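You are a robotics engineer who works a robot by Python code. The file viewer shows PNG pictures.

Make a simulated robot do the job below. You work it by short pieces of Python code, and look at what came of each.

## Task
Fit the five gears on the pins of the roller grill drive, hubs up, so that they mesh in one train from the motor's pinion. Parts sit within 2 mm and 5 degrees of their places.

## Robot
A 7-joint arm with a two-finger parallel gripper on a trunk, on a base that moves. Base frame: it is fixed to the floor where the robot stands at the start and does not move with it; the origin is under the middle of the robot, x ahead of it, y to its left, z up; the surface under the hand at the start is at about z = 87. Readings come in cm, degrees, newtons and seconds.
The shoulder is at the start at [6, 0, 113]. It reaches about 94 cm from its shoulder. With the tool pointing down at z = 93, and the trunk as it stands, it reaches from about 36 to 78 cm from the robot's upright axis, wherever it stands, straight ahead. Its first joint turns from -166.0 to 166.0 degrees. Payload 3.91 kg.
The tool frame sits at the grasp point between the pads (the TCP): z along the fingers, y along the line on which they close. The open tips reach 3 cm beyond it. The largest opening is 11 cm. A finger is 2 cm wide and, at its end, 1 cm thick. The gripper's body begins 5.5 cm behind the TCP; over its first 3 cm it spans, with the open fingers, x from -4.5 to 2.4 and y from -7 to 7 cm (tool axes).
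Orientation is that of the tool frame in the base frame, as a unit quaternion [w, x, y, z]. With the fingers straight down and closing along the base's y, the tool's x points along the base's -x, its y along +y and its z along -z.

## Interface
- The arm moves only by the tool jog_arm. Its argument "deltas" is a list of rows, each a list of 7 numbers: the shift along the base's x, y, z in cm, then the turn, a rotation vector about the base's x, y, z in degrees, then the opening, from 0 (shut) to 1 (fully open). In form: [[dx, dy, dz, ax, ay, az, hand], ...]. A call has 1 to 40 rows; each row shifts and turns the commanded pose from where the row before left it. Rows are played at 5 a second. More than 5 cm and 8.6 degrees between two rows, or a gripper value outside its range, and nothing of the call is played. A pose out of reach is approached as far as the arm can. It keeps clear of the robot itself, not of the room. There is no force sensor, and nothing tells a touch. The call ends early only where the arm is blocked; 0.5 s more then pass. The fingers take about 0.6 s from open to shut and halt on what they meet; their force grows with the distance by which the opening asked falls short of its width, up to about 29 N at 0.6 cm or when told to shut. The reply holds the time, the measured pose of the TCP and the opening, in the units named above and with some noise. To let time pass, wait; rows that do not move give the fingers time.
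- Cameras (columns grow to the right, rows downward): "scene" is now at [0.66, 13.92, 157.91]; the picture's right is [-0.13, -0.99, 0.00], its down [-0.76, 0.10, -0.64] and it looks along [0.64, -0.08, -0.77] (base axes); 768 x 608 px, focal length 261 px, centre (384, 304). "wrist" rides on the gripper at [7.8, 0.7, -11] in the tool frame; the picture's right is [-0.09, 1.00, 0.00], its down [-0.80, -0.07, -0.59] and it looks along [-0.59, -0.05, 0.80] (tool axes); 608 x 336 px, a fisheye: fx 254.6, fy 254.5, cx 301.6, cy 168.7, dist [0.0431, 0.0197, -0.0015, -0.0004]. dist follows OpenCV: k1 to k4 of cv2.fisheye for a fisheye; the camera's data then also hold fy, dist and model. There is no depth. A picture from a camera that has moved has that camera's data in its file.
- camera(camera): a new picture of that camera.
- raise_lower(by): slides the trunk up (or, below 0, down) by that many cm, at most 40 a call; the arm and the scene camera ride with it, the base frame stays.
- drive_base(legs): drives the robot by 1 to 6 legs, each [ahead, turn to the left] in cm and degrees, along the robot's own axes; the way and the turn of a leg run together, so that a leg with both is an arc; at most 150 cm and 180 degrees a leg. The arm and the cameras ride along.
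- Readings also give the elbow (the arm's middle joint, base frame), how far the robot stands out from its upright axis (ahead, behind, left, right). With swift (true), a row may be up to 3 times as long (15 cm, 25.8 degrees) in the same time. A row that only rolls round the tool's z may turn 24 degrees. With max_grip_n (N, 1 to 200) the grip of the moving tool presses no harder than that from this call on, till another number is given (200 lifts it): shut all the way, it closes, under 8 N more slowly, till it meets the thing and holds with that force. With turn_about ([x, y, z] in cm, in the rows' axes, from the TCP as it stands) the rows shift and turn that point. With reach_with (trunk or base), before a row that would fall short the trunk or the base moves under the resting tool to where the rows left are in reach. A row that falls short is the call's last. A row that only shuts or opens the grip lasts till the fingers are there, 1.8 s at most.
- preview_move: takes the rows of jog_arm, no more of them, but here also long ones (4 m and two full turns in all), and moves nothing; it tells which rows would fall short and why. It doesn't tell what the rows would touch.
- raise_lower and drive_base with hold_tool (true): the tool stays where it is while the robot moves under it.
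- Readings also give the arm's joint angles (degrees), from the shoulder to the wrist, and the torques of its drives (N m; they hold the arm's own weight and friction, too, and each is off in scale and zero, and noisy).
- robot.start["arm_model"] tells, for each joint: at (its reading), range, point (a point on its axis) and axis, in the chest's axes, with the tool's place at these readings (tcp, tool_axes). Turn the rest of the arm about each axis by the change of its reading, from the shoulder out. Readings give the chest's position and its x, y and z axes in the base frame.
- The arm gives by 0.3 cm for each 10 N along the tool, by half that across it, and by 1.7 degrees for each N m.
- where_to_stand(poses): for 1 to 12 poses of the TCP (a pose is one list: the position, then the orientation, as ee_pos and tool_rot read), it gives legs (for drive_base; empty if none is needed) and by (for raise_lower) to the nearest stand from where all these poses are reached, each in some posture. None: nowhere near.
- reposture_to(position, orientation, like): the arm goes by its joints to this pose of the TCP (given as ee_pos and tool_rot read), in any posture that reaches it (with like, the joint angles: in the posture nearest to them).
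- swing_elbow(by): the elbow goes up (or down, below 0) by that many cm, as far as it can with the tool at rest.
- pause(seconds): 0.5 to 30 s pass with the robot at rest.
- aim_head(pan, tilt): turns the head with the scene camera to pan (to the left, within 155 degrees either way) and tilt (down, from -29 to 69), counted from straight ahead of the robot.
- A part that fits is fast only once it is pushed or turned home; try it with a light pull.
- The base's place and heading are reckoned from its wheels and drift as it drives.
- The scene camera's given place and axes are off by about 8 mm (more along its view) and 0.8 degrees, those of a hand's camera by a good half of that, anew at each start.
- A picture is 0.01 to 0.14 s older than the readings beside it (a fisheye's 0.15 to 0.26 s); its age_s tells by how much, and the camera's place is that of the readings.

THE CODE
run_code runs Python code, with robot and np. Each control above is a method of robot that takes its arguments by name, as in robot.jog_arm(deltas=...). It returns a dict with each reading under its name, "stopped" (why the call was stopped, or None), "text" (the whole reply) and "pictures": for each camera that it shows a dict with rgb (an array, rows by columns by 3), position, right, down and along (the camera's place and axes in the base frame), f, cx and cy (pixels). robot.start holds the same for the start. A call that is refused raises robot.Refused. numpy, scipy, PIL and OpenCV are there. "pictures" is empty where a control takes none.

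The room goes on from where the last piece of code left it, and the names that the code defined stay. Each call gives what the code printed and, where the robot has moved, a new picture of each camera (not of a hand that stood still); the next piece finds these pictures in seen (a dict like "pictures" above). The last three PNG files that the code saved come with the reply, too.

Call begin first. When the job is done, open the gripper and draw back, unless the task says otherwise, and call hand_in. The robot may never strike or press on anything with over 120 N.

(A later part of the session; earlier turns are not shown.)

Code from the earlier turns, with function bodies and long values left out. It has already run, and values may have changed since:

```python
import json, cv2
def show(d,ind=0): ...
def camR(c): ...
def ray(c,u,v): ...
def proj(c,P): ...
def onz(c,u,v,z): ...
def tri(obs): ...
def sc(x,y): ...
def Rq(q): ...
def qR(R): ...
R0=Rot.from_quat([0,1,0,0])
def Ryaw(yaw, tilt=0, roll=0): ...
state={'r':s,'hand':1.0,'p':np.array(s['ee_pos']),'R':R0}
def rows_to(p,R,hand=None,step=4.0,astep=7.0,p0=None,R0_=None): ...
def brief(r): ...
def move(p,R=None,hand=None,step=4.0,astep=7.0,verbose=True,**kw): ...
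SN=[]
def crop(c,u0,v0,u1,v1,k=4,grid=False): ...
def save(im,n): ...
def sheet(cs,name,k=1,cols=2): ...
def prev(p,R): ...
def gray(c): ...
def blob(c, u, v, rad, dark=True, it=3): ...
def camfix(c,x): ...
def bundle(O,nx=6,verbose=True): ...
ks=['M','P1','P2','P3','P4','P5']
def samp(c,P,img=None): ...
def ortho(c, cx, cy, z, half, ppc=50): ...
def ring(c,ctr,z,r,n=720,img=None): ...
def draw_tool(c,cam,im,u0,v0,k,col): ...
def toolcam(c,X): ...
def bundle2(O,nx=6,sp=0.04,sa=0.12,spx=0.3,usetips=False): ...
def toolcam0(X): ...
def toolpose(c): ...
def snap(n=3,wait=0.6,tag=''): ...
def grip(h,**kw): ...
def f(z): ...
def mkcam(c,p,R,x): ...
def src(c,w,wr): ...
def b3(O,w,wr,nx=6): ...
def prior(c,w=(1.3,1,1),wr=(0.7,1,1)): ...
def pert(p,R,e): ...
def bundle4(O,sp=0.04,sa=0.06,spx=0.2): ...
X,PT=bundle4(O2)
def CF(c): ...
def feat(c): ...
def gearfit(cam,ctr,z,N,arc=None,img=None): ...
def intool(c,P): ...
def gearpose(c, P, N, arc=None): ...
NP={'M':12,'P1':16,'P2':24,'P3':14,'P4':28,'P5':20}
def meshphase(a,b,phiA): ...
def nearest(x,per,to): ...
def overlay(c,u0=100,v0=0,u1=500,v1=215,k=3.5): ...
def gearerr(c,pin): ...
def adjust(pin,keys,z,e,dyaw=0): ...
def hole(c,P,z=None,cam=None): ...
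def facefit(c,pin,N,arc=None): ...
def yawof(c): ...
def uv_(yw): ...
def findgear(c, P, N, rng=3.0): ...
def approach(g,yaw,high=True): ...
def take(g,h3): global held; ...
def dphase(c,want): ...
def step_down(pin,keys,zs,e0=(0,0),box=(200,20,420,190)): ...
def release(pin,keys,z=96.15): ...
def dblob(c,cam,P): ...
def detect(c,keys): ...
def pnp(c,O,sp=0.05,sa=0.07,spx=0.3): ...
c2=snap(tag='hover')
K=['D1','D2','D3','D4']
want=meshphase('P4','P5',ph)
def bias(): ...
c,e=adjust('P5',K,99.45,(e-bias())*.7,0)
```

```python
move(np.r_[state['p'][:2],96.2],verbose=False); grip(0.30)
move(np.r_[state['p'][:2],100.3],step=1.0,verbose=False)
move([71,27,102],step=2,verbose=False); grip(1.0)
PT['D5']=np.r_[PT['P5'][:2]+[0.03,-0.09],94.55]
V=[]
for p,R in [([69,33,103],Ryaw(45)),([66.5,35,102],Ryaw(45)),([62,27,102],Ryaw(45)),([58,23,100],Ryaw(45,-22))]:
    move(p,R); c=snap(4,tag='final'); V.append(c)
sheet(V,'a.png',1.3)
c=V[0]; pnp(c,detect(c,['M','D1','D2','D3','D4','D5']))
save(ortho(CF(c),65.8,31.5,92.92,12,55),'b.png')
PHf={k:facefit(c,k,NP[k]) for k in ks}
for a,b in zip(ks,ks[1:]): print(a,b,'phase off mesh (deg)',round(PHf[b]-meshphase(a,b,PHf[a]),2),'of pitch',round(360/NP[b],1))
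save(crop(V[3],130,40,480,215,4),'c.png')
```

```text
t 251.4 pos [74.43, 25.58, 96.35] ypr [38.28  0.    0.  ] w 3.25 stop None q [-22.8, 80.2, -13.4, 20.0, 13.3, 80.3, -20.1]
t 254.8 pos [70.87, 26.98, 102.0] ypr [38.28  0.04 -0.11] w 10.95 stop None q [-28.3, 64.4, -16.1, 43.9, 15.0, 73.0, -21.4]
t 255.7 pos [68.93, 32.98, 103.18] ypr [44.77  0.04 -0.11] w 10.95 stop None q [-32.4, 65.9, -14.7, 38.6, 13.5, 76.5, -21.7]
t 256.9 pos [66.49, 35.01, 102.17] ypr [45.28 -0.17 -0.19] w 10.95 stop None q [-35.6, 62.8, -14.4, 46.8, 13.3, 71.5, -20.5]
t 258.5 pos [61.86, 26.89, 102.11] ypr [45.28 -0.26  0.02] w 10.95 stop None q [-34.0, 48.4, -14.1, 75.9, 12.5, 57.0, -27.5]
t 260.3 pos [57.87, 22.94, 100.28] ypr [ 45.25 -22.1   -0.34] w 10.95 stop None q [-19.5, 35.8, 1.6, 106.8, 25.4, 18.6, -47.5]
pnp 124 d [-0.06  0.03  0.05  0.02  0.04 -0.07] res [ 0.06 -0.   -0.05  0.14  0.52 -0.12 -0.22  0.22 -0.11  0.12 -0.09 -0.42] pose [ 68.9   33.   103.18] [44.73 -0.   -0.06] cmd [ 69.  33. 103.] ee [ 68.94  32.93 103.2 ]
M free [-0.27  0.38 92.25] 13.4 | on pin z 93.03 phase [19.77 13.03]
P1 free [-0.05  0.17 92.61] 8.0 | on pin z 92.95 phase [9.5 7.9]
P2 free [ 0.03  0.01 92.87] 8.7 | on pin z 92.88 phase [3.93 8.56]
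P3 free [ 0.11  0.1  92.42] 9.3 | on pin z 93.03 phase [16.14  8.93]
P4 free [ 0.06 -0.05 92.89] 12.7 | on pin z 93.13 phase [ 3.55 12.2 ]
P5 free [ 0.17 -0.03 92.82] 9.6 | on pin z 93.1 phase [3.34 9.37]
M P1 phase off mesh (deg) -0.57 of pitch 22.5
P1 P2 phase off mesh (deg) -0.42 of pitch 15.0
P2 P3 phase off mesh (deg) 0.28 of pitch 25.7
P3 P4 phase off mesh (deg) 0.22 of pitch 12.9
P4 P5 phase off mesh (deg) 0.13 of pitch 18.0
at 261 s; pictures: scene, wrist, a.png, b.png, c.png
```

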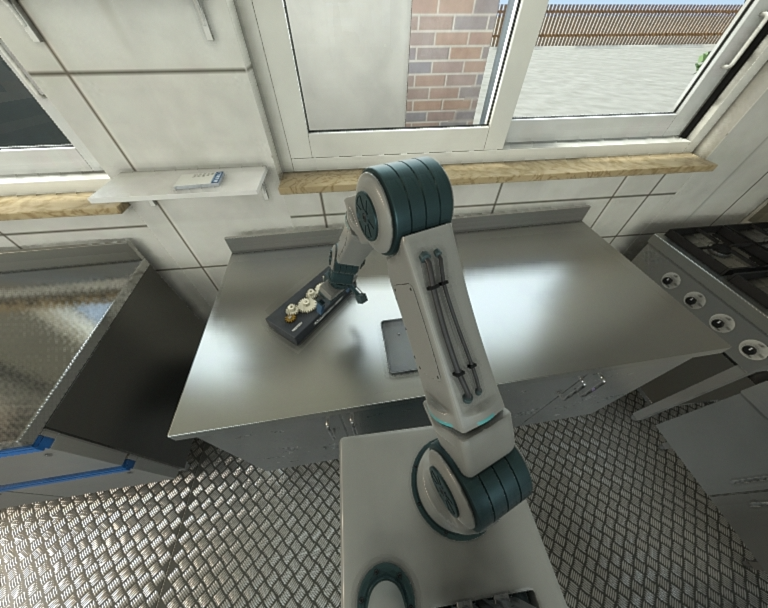

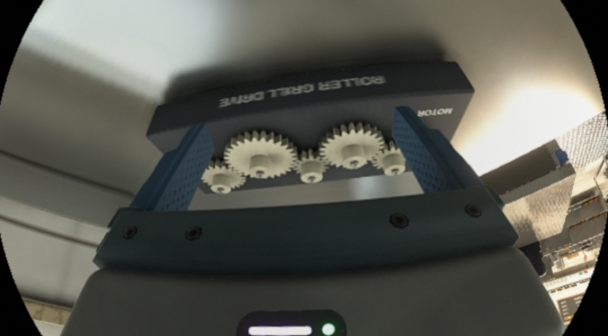

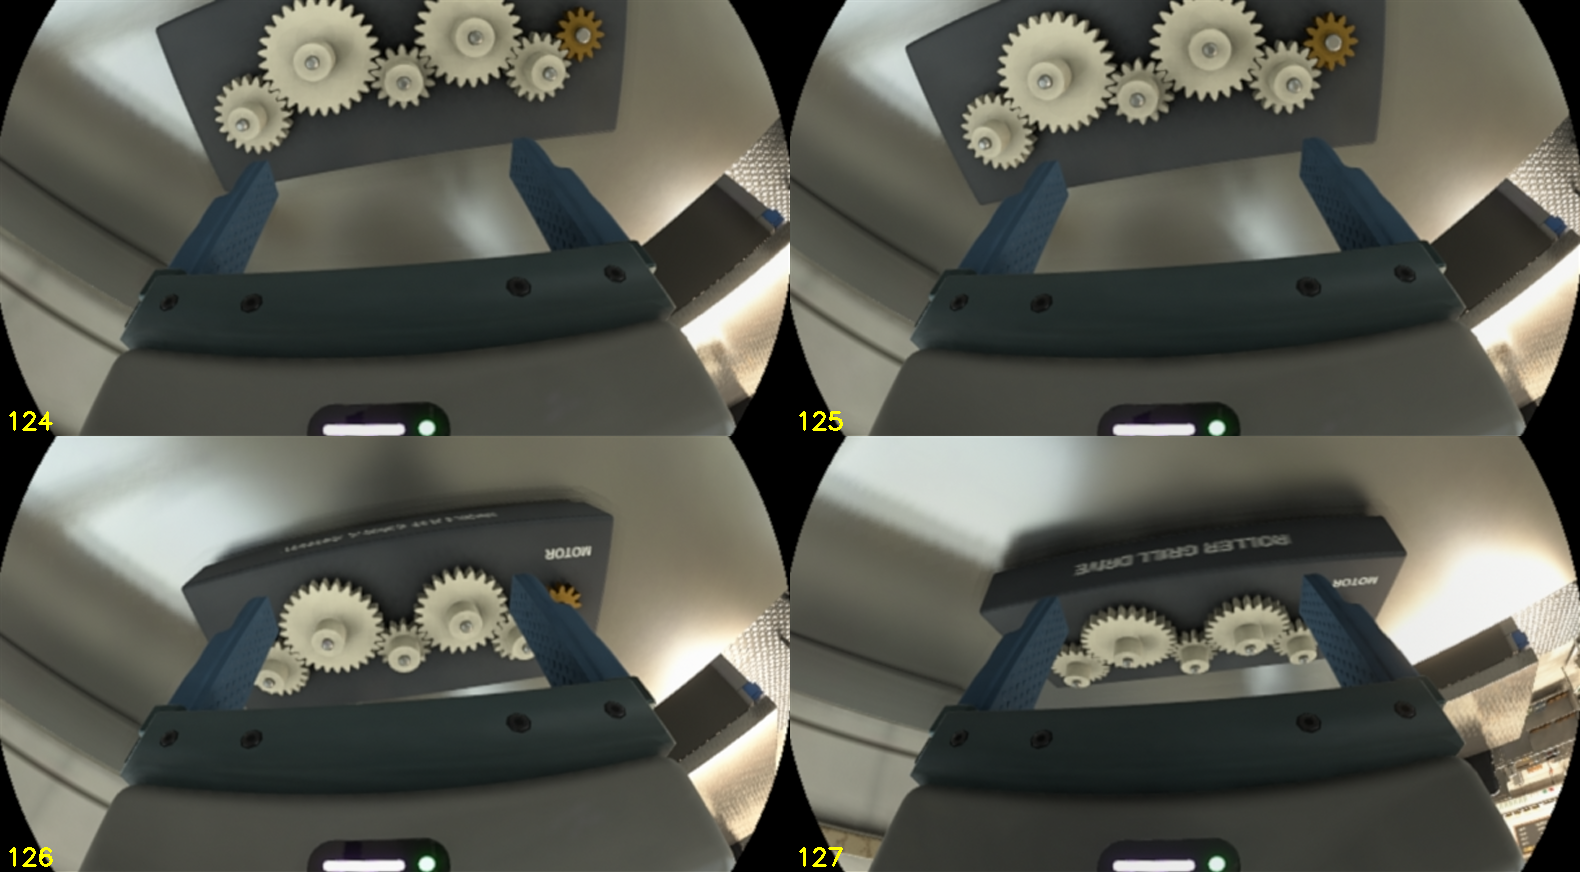

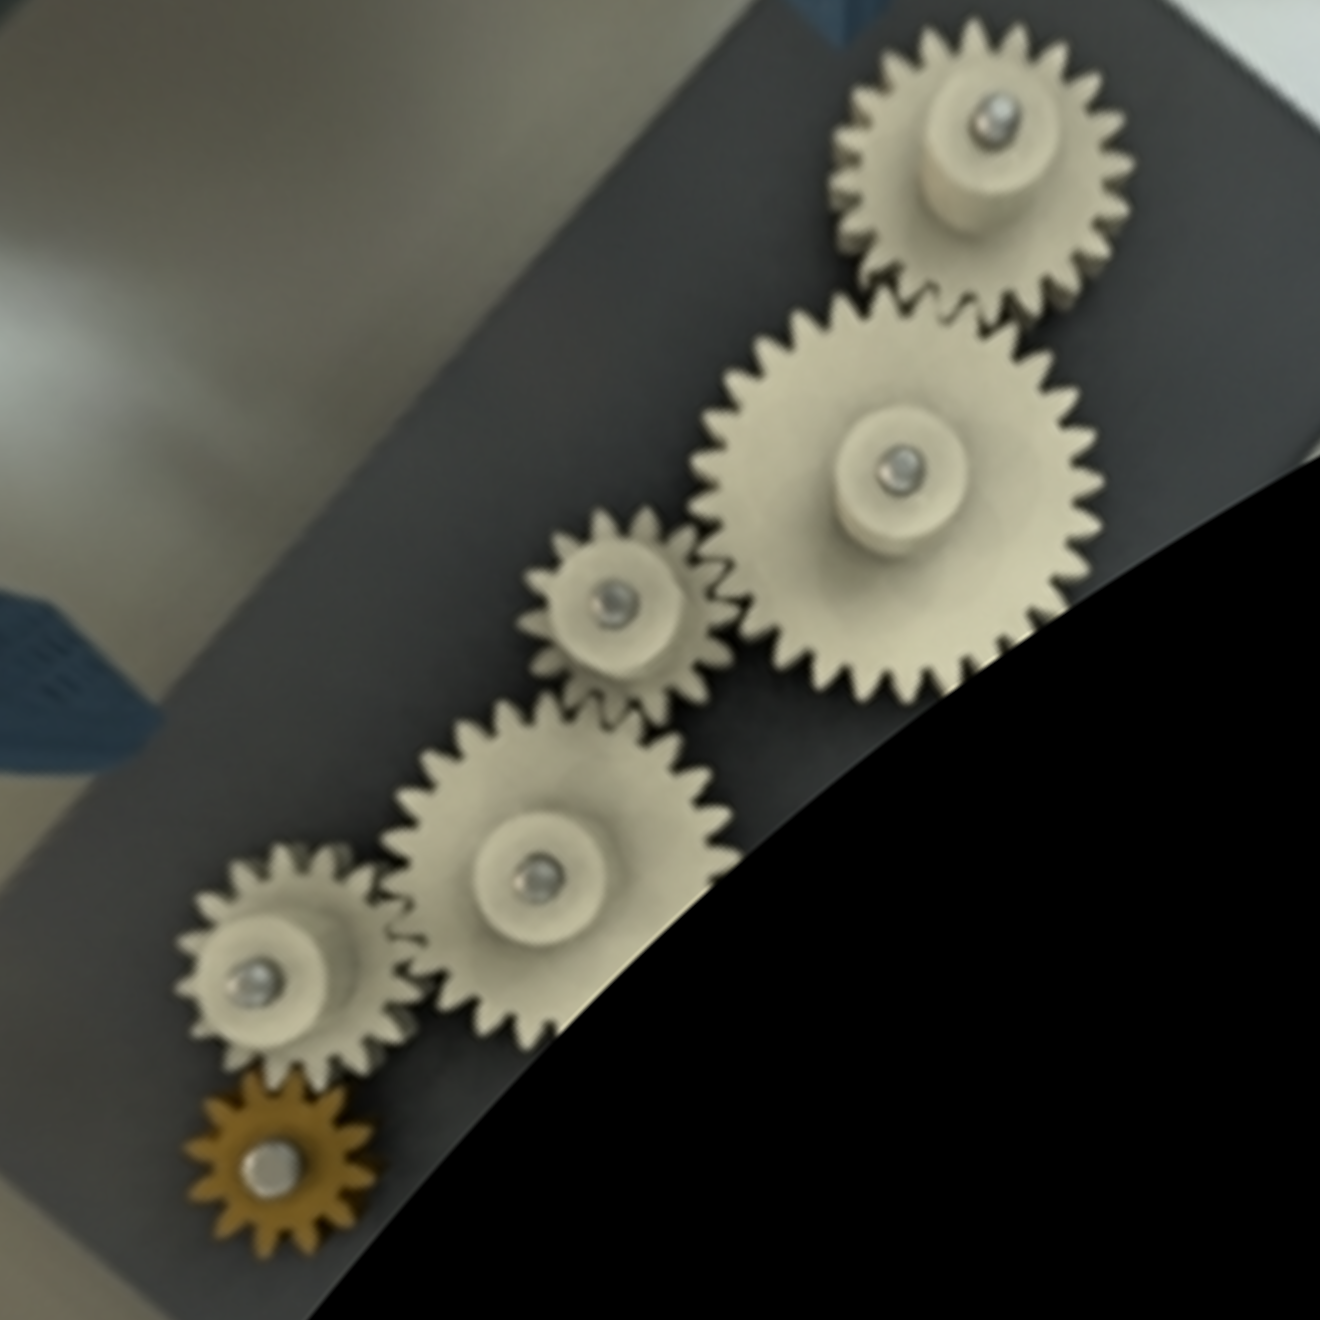

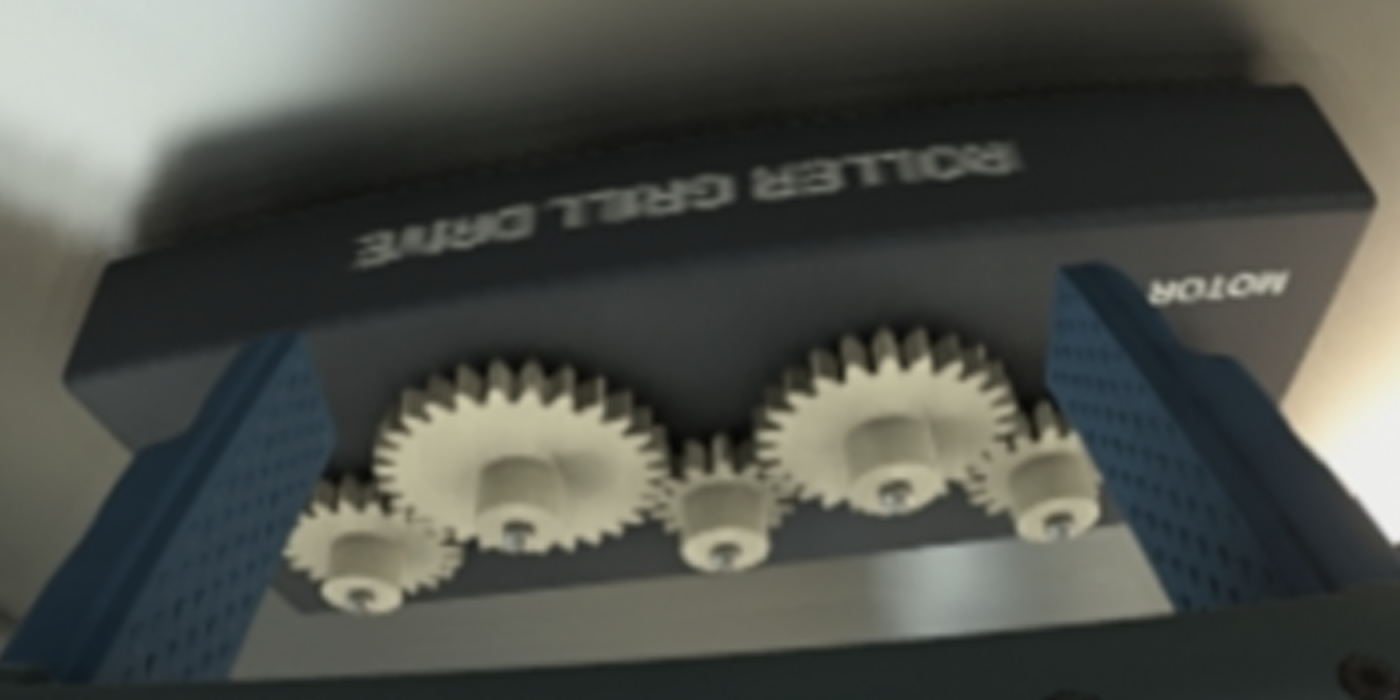

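```python
c=V[3]; pnp(c,detect(c,['D1','D2','D3','D4','D5']))
for k in ks[1:]:
    zs=np.arange(92.4,93.5,.02); a=[gearfit(CF(c),PT[k],z,NP[k],(225,100))[1] for z in zs]; a2=[gearfit(CF(V[2]),PT[k],z,NP[k])[1] for z in zs]; print(k,'face z',zs[np.argmax(a)].round(2),zs[np.argmax(a2)].round(2))
# washer top: strongest bright-to-dark edge on a circle
for i,k in [(3,'P2'),(3,'P3'),(5,'P5'),(6,'P5'),(9,'P4'),(29,'P3'),(29,'P4'),(30,'P3'),(53,'P5')]:
    cam=CF(SN[i]); g=gray(SN[i]); best=(0,)
    for z in np.arange(91.4,92.7,.02):
        for r in np.arange(.75,1.05,.02):
            d=ring(cam,PT[k],z,r-.06,90,g)[1]-ring(cam,PT[k],z,r+.06,90,g)[1]; best=max(best,(d.mean(),round(z,2),round(r,2)))
    print(i,k,'washer',np.round(best,2))
im=crop(c,200,100,420,200,6); cam=CF(c)
for k in ('P2','P4'):
    for z,col in ((92.88,(255,0,0)),(91.88,(0,255,0))):
        t=np.radians(PHf[k]+np.arange(NP[k])*360/NP[k]); r=(NP[k]+2)*.125
        for u,v in (proj(cam,np.c_[PT[k][0]+r*np.cos(t),PT[k][1]+r*np.sin(t),0*t+z])-[200,100])*6: cv2.circle(im,(int(u),int(v)),2,col,-1)
save(im,'a.png')
move([54,16,110],Ryaw(30)); move([45,-5,118],Ryaw(0))
sc3=robot.camera(camera='scene')['pictures']['scene']; save(crop(sc3,240,230,540,410,4),'b.png')
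```

```text
bad D1 (np.float64(395.1024181810494), np.float64(175.52585114685564), np.float64(4.5457251102654395)) (np.float64(394.9262573050276), np.float64(170.815983611173)) 4.050290086597502
bad D2 (np.float64(354.31380513484413), np.float64(170.13819343295384), np.float64(4.3377011250171655)) (np.float64(354.1474294776201), np.float64(163.05587656742117)) 4.529426564828858
bad D3 (np.float64(310.9691453725482), np.float64(185.3528756460789), np.float64(3.945967384451764)) (np.float64(311.29495075915696), np.float64(178.45881279262454)) 4.224694642501446
bad D4 (np.float64(258.52595014315426), np.float64(178.0009152193324), np.float64(5.016389627120807)) (np.float64(259.4713177826349), np.float64(173.08566160482343)) 4.398279056344172
bad D5 (np.float64(217.53706433406873), np.float64(197.29437853722712), np.float64(3.9156003606751355)) (np.float64(219.99033679792123), np.float64(189.75854640052154)) 3.790039417045921
Traceback (most recent call last):
  File "code43", line 16, in pnp
    def pnp(c,O,sp=0.05,sa=0.07,spx=0.3): return _pnp(c,O,sp,sa,spx)
                                                 ~~~~^^^^^^^^^^^^^^^
  File "code22", line 13, in pnp
    r=least_squares(f,np.zeros(6)); c['pose']=pert(*pr,r.x)
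  File "code22", line 12, in f
    def f(e): return np.r_[((proj(mkcam(c,*pert(*pr,e),X),P)-uv)/spx).ravel(),e/[sp,sp,sp,sa,sa,sa]]
                             ~~~~^^^^^^^^^^^^^^^^^^^^^^^^^^^
  File "code2", line 21, in proj
    q=(np.asarray(P,float)-np.array(c['position']))@camR(c)
       ~~~~~~~~~~~~~~~~~~~^~~~~~~~~~~~~~~~~~~~~~~~
ValueError: operands could not be broadcast together with shapes (0,) (3,)
at 261 s; pictures: none, as the robot has not moved
```

```python
c=V[3]
for k in ks[1:]:
    zs=np.arange(92.4,93.5,.02); a=[gearfit(CF(c),PT[k],z,NP[k],(225,100))[1] for z in zs]; a2=[gearfit(CF(V[2]),PT[k],z,NP[k])[1] for z in zs]; print(k,'face z',zs[np.argmax(a)].round(2),zs[np.argmax(a2)].round(2))
for i,k in [(3,'P2'),(3,'P3'),(5,'P5'),(6,'P5'),(9,'P4'),(29,'P3'),(29,'P4'),(30,'P3'),(53,'P5')]:
    cam=CF(SN[i]); g=gray(SN[i]); best=(0,)
    for z in np.arange(91.4,92.7,.04):
        for r in np.arange(.75,1.05,.03):
            d=ring(cam,PT[k],z,r-.06,90,g)[1]-ring(cam,PT[k],z,r+.06,90,g)[1]; best=max(best,(d.mean(),round(z,2),round(r,2)))
    print(i,k,'washer',np.round(best,2))
im=crop(c,200,100,420,200,6); cam=CF(c)
for k in ('P2','P4'):
    for z,col in ((92.88,(255,0,0)),(91.88,(0,255,0))):
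        t=np.radians(PHf[k]+np.arange(NP[k])*360/NP[k]); r=(NP[k]+2)*.125
        for u,v in (proj(cam,np.c_[PT[k][0]+r*np.cos(t),PT[k][1]+r*np.sin(t),0*t+z])-[200,100])*6: cv2.circle(im,(int(u),int(v)),2,col,-1)
save(im,'a.png')
move([54,16,110],Ryaw(30)); move([45,-12,118],Ryaw(0))
sc3=robot.camera(camera='scene')['pictures']['scene']; save(crop(sc3,240,230,540,410,4),'b.png')
```

```text
P1 face z 92.96 93.02
P2 face z 93.02 93.02
P3 face z 92.98 93.08
P4 face z 93.0 93.02
P5 face z 93.02 93.1
3 P2 washer [39.38 92.24  0.87]
3 P3 washer [44.29 92.2   0.87]
5 P5 washer [42.53 92.28  0.9 ]
6 P5 washer [35.34 92.28  0.9 ]
9 P4 washer [49.42 92.24  0.9 ]
29 P3 washer [42.46 92.2   0.87]
29 P4 washer [48.59 92.24  0.87]
30 P3 washer [51.32 92.2   0.87]
53 P5 washer [52.28 92.24  0.87]
t 262.1 pos [53.89, 15.91, 110.09] ypr [29.8  -0.05 -0.25] w 10.95 stop None q [-34.4, 27.5, -20.9, 100.7, 11.6, 53.7, -21.0]
t 264.3 pos [44.87, -12.2, 118.12] ypr [ 0.    0.   -0.11] w 10.95 stop None q [-15.1, 9.1, -35.7, 113.4, 6.1, 59.3, -23.4]
at 264 s; pictures: scene, wrist, a.png, b.png
```

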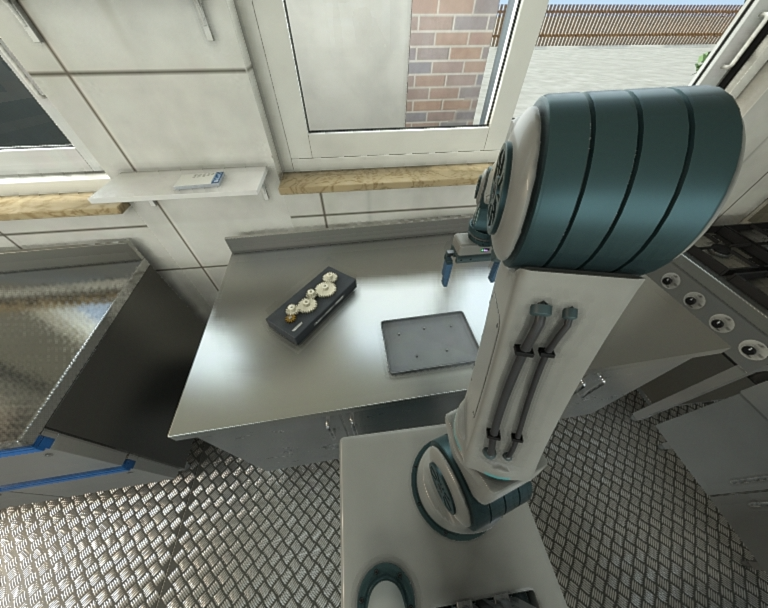

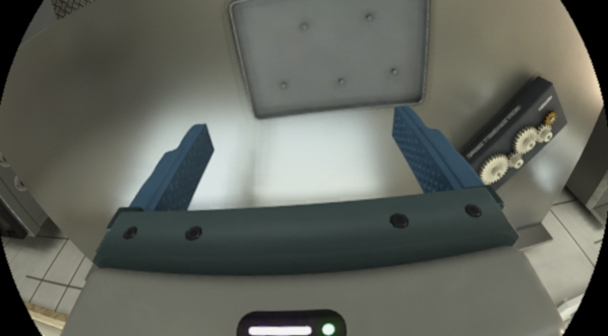

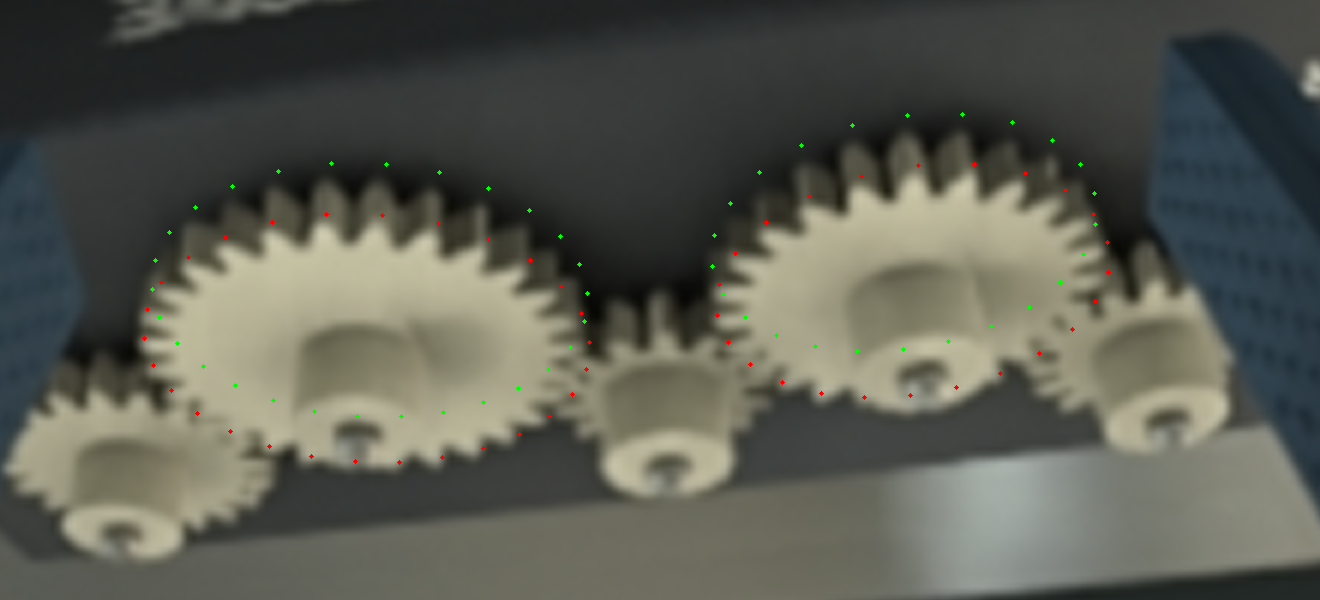

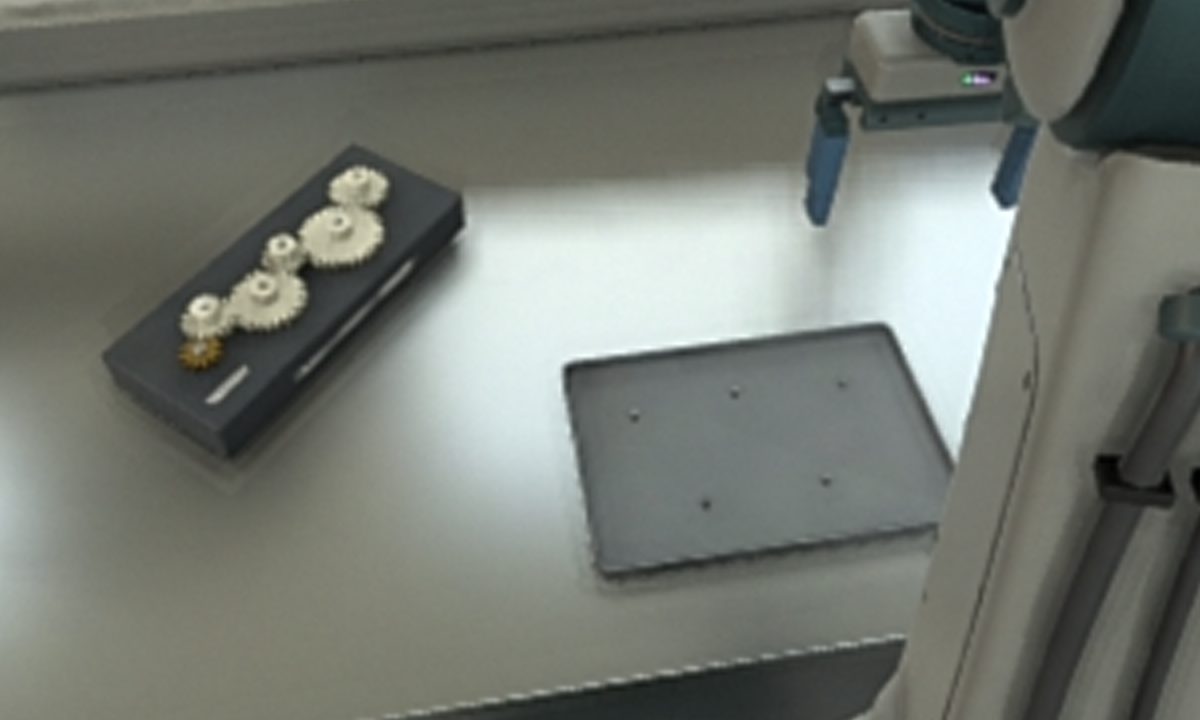

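Request:
hand_in()

```text
Handed in.
```

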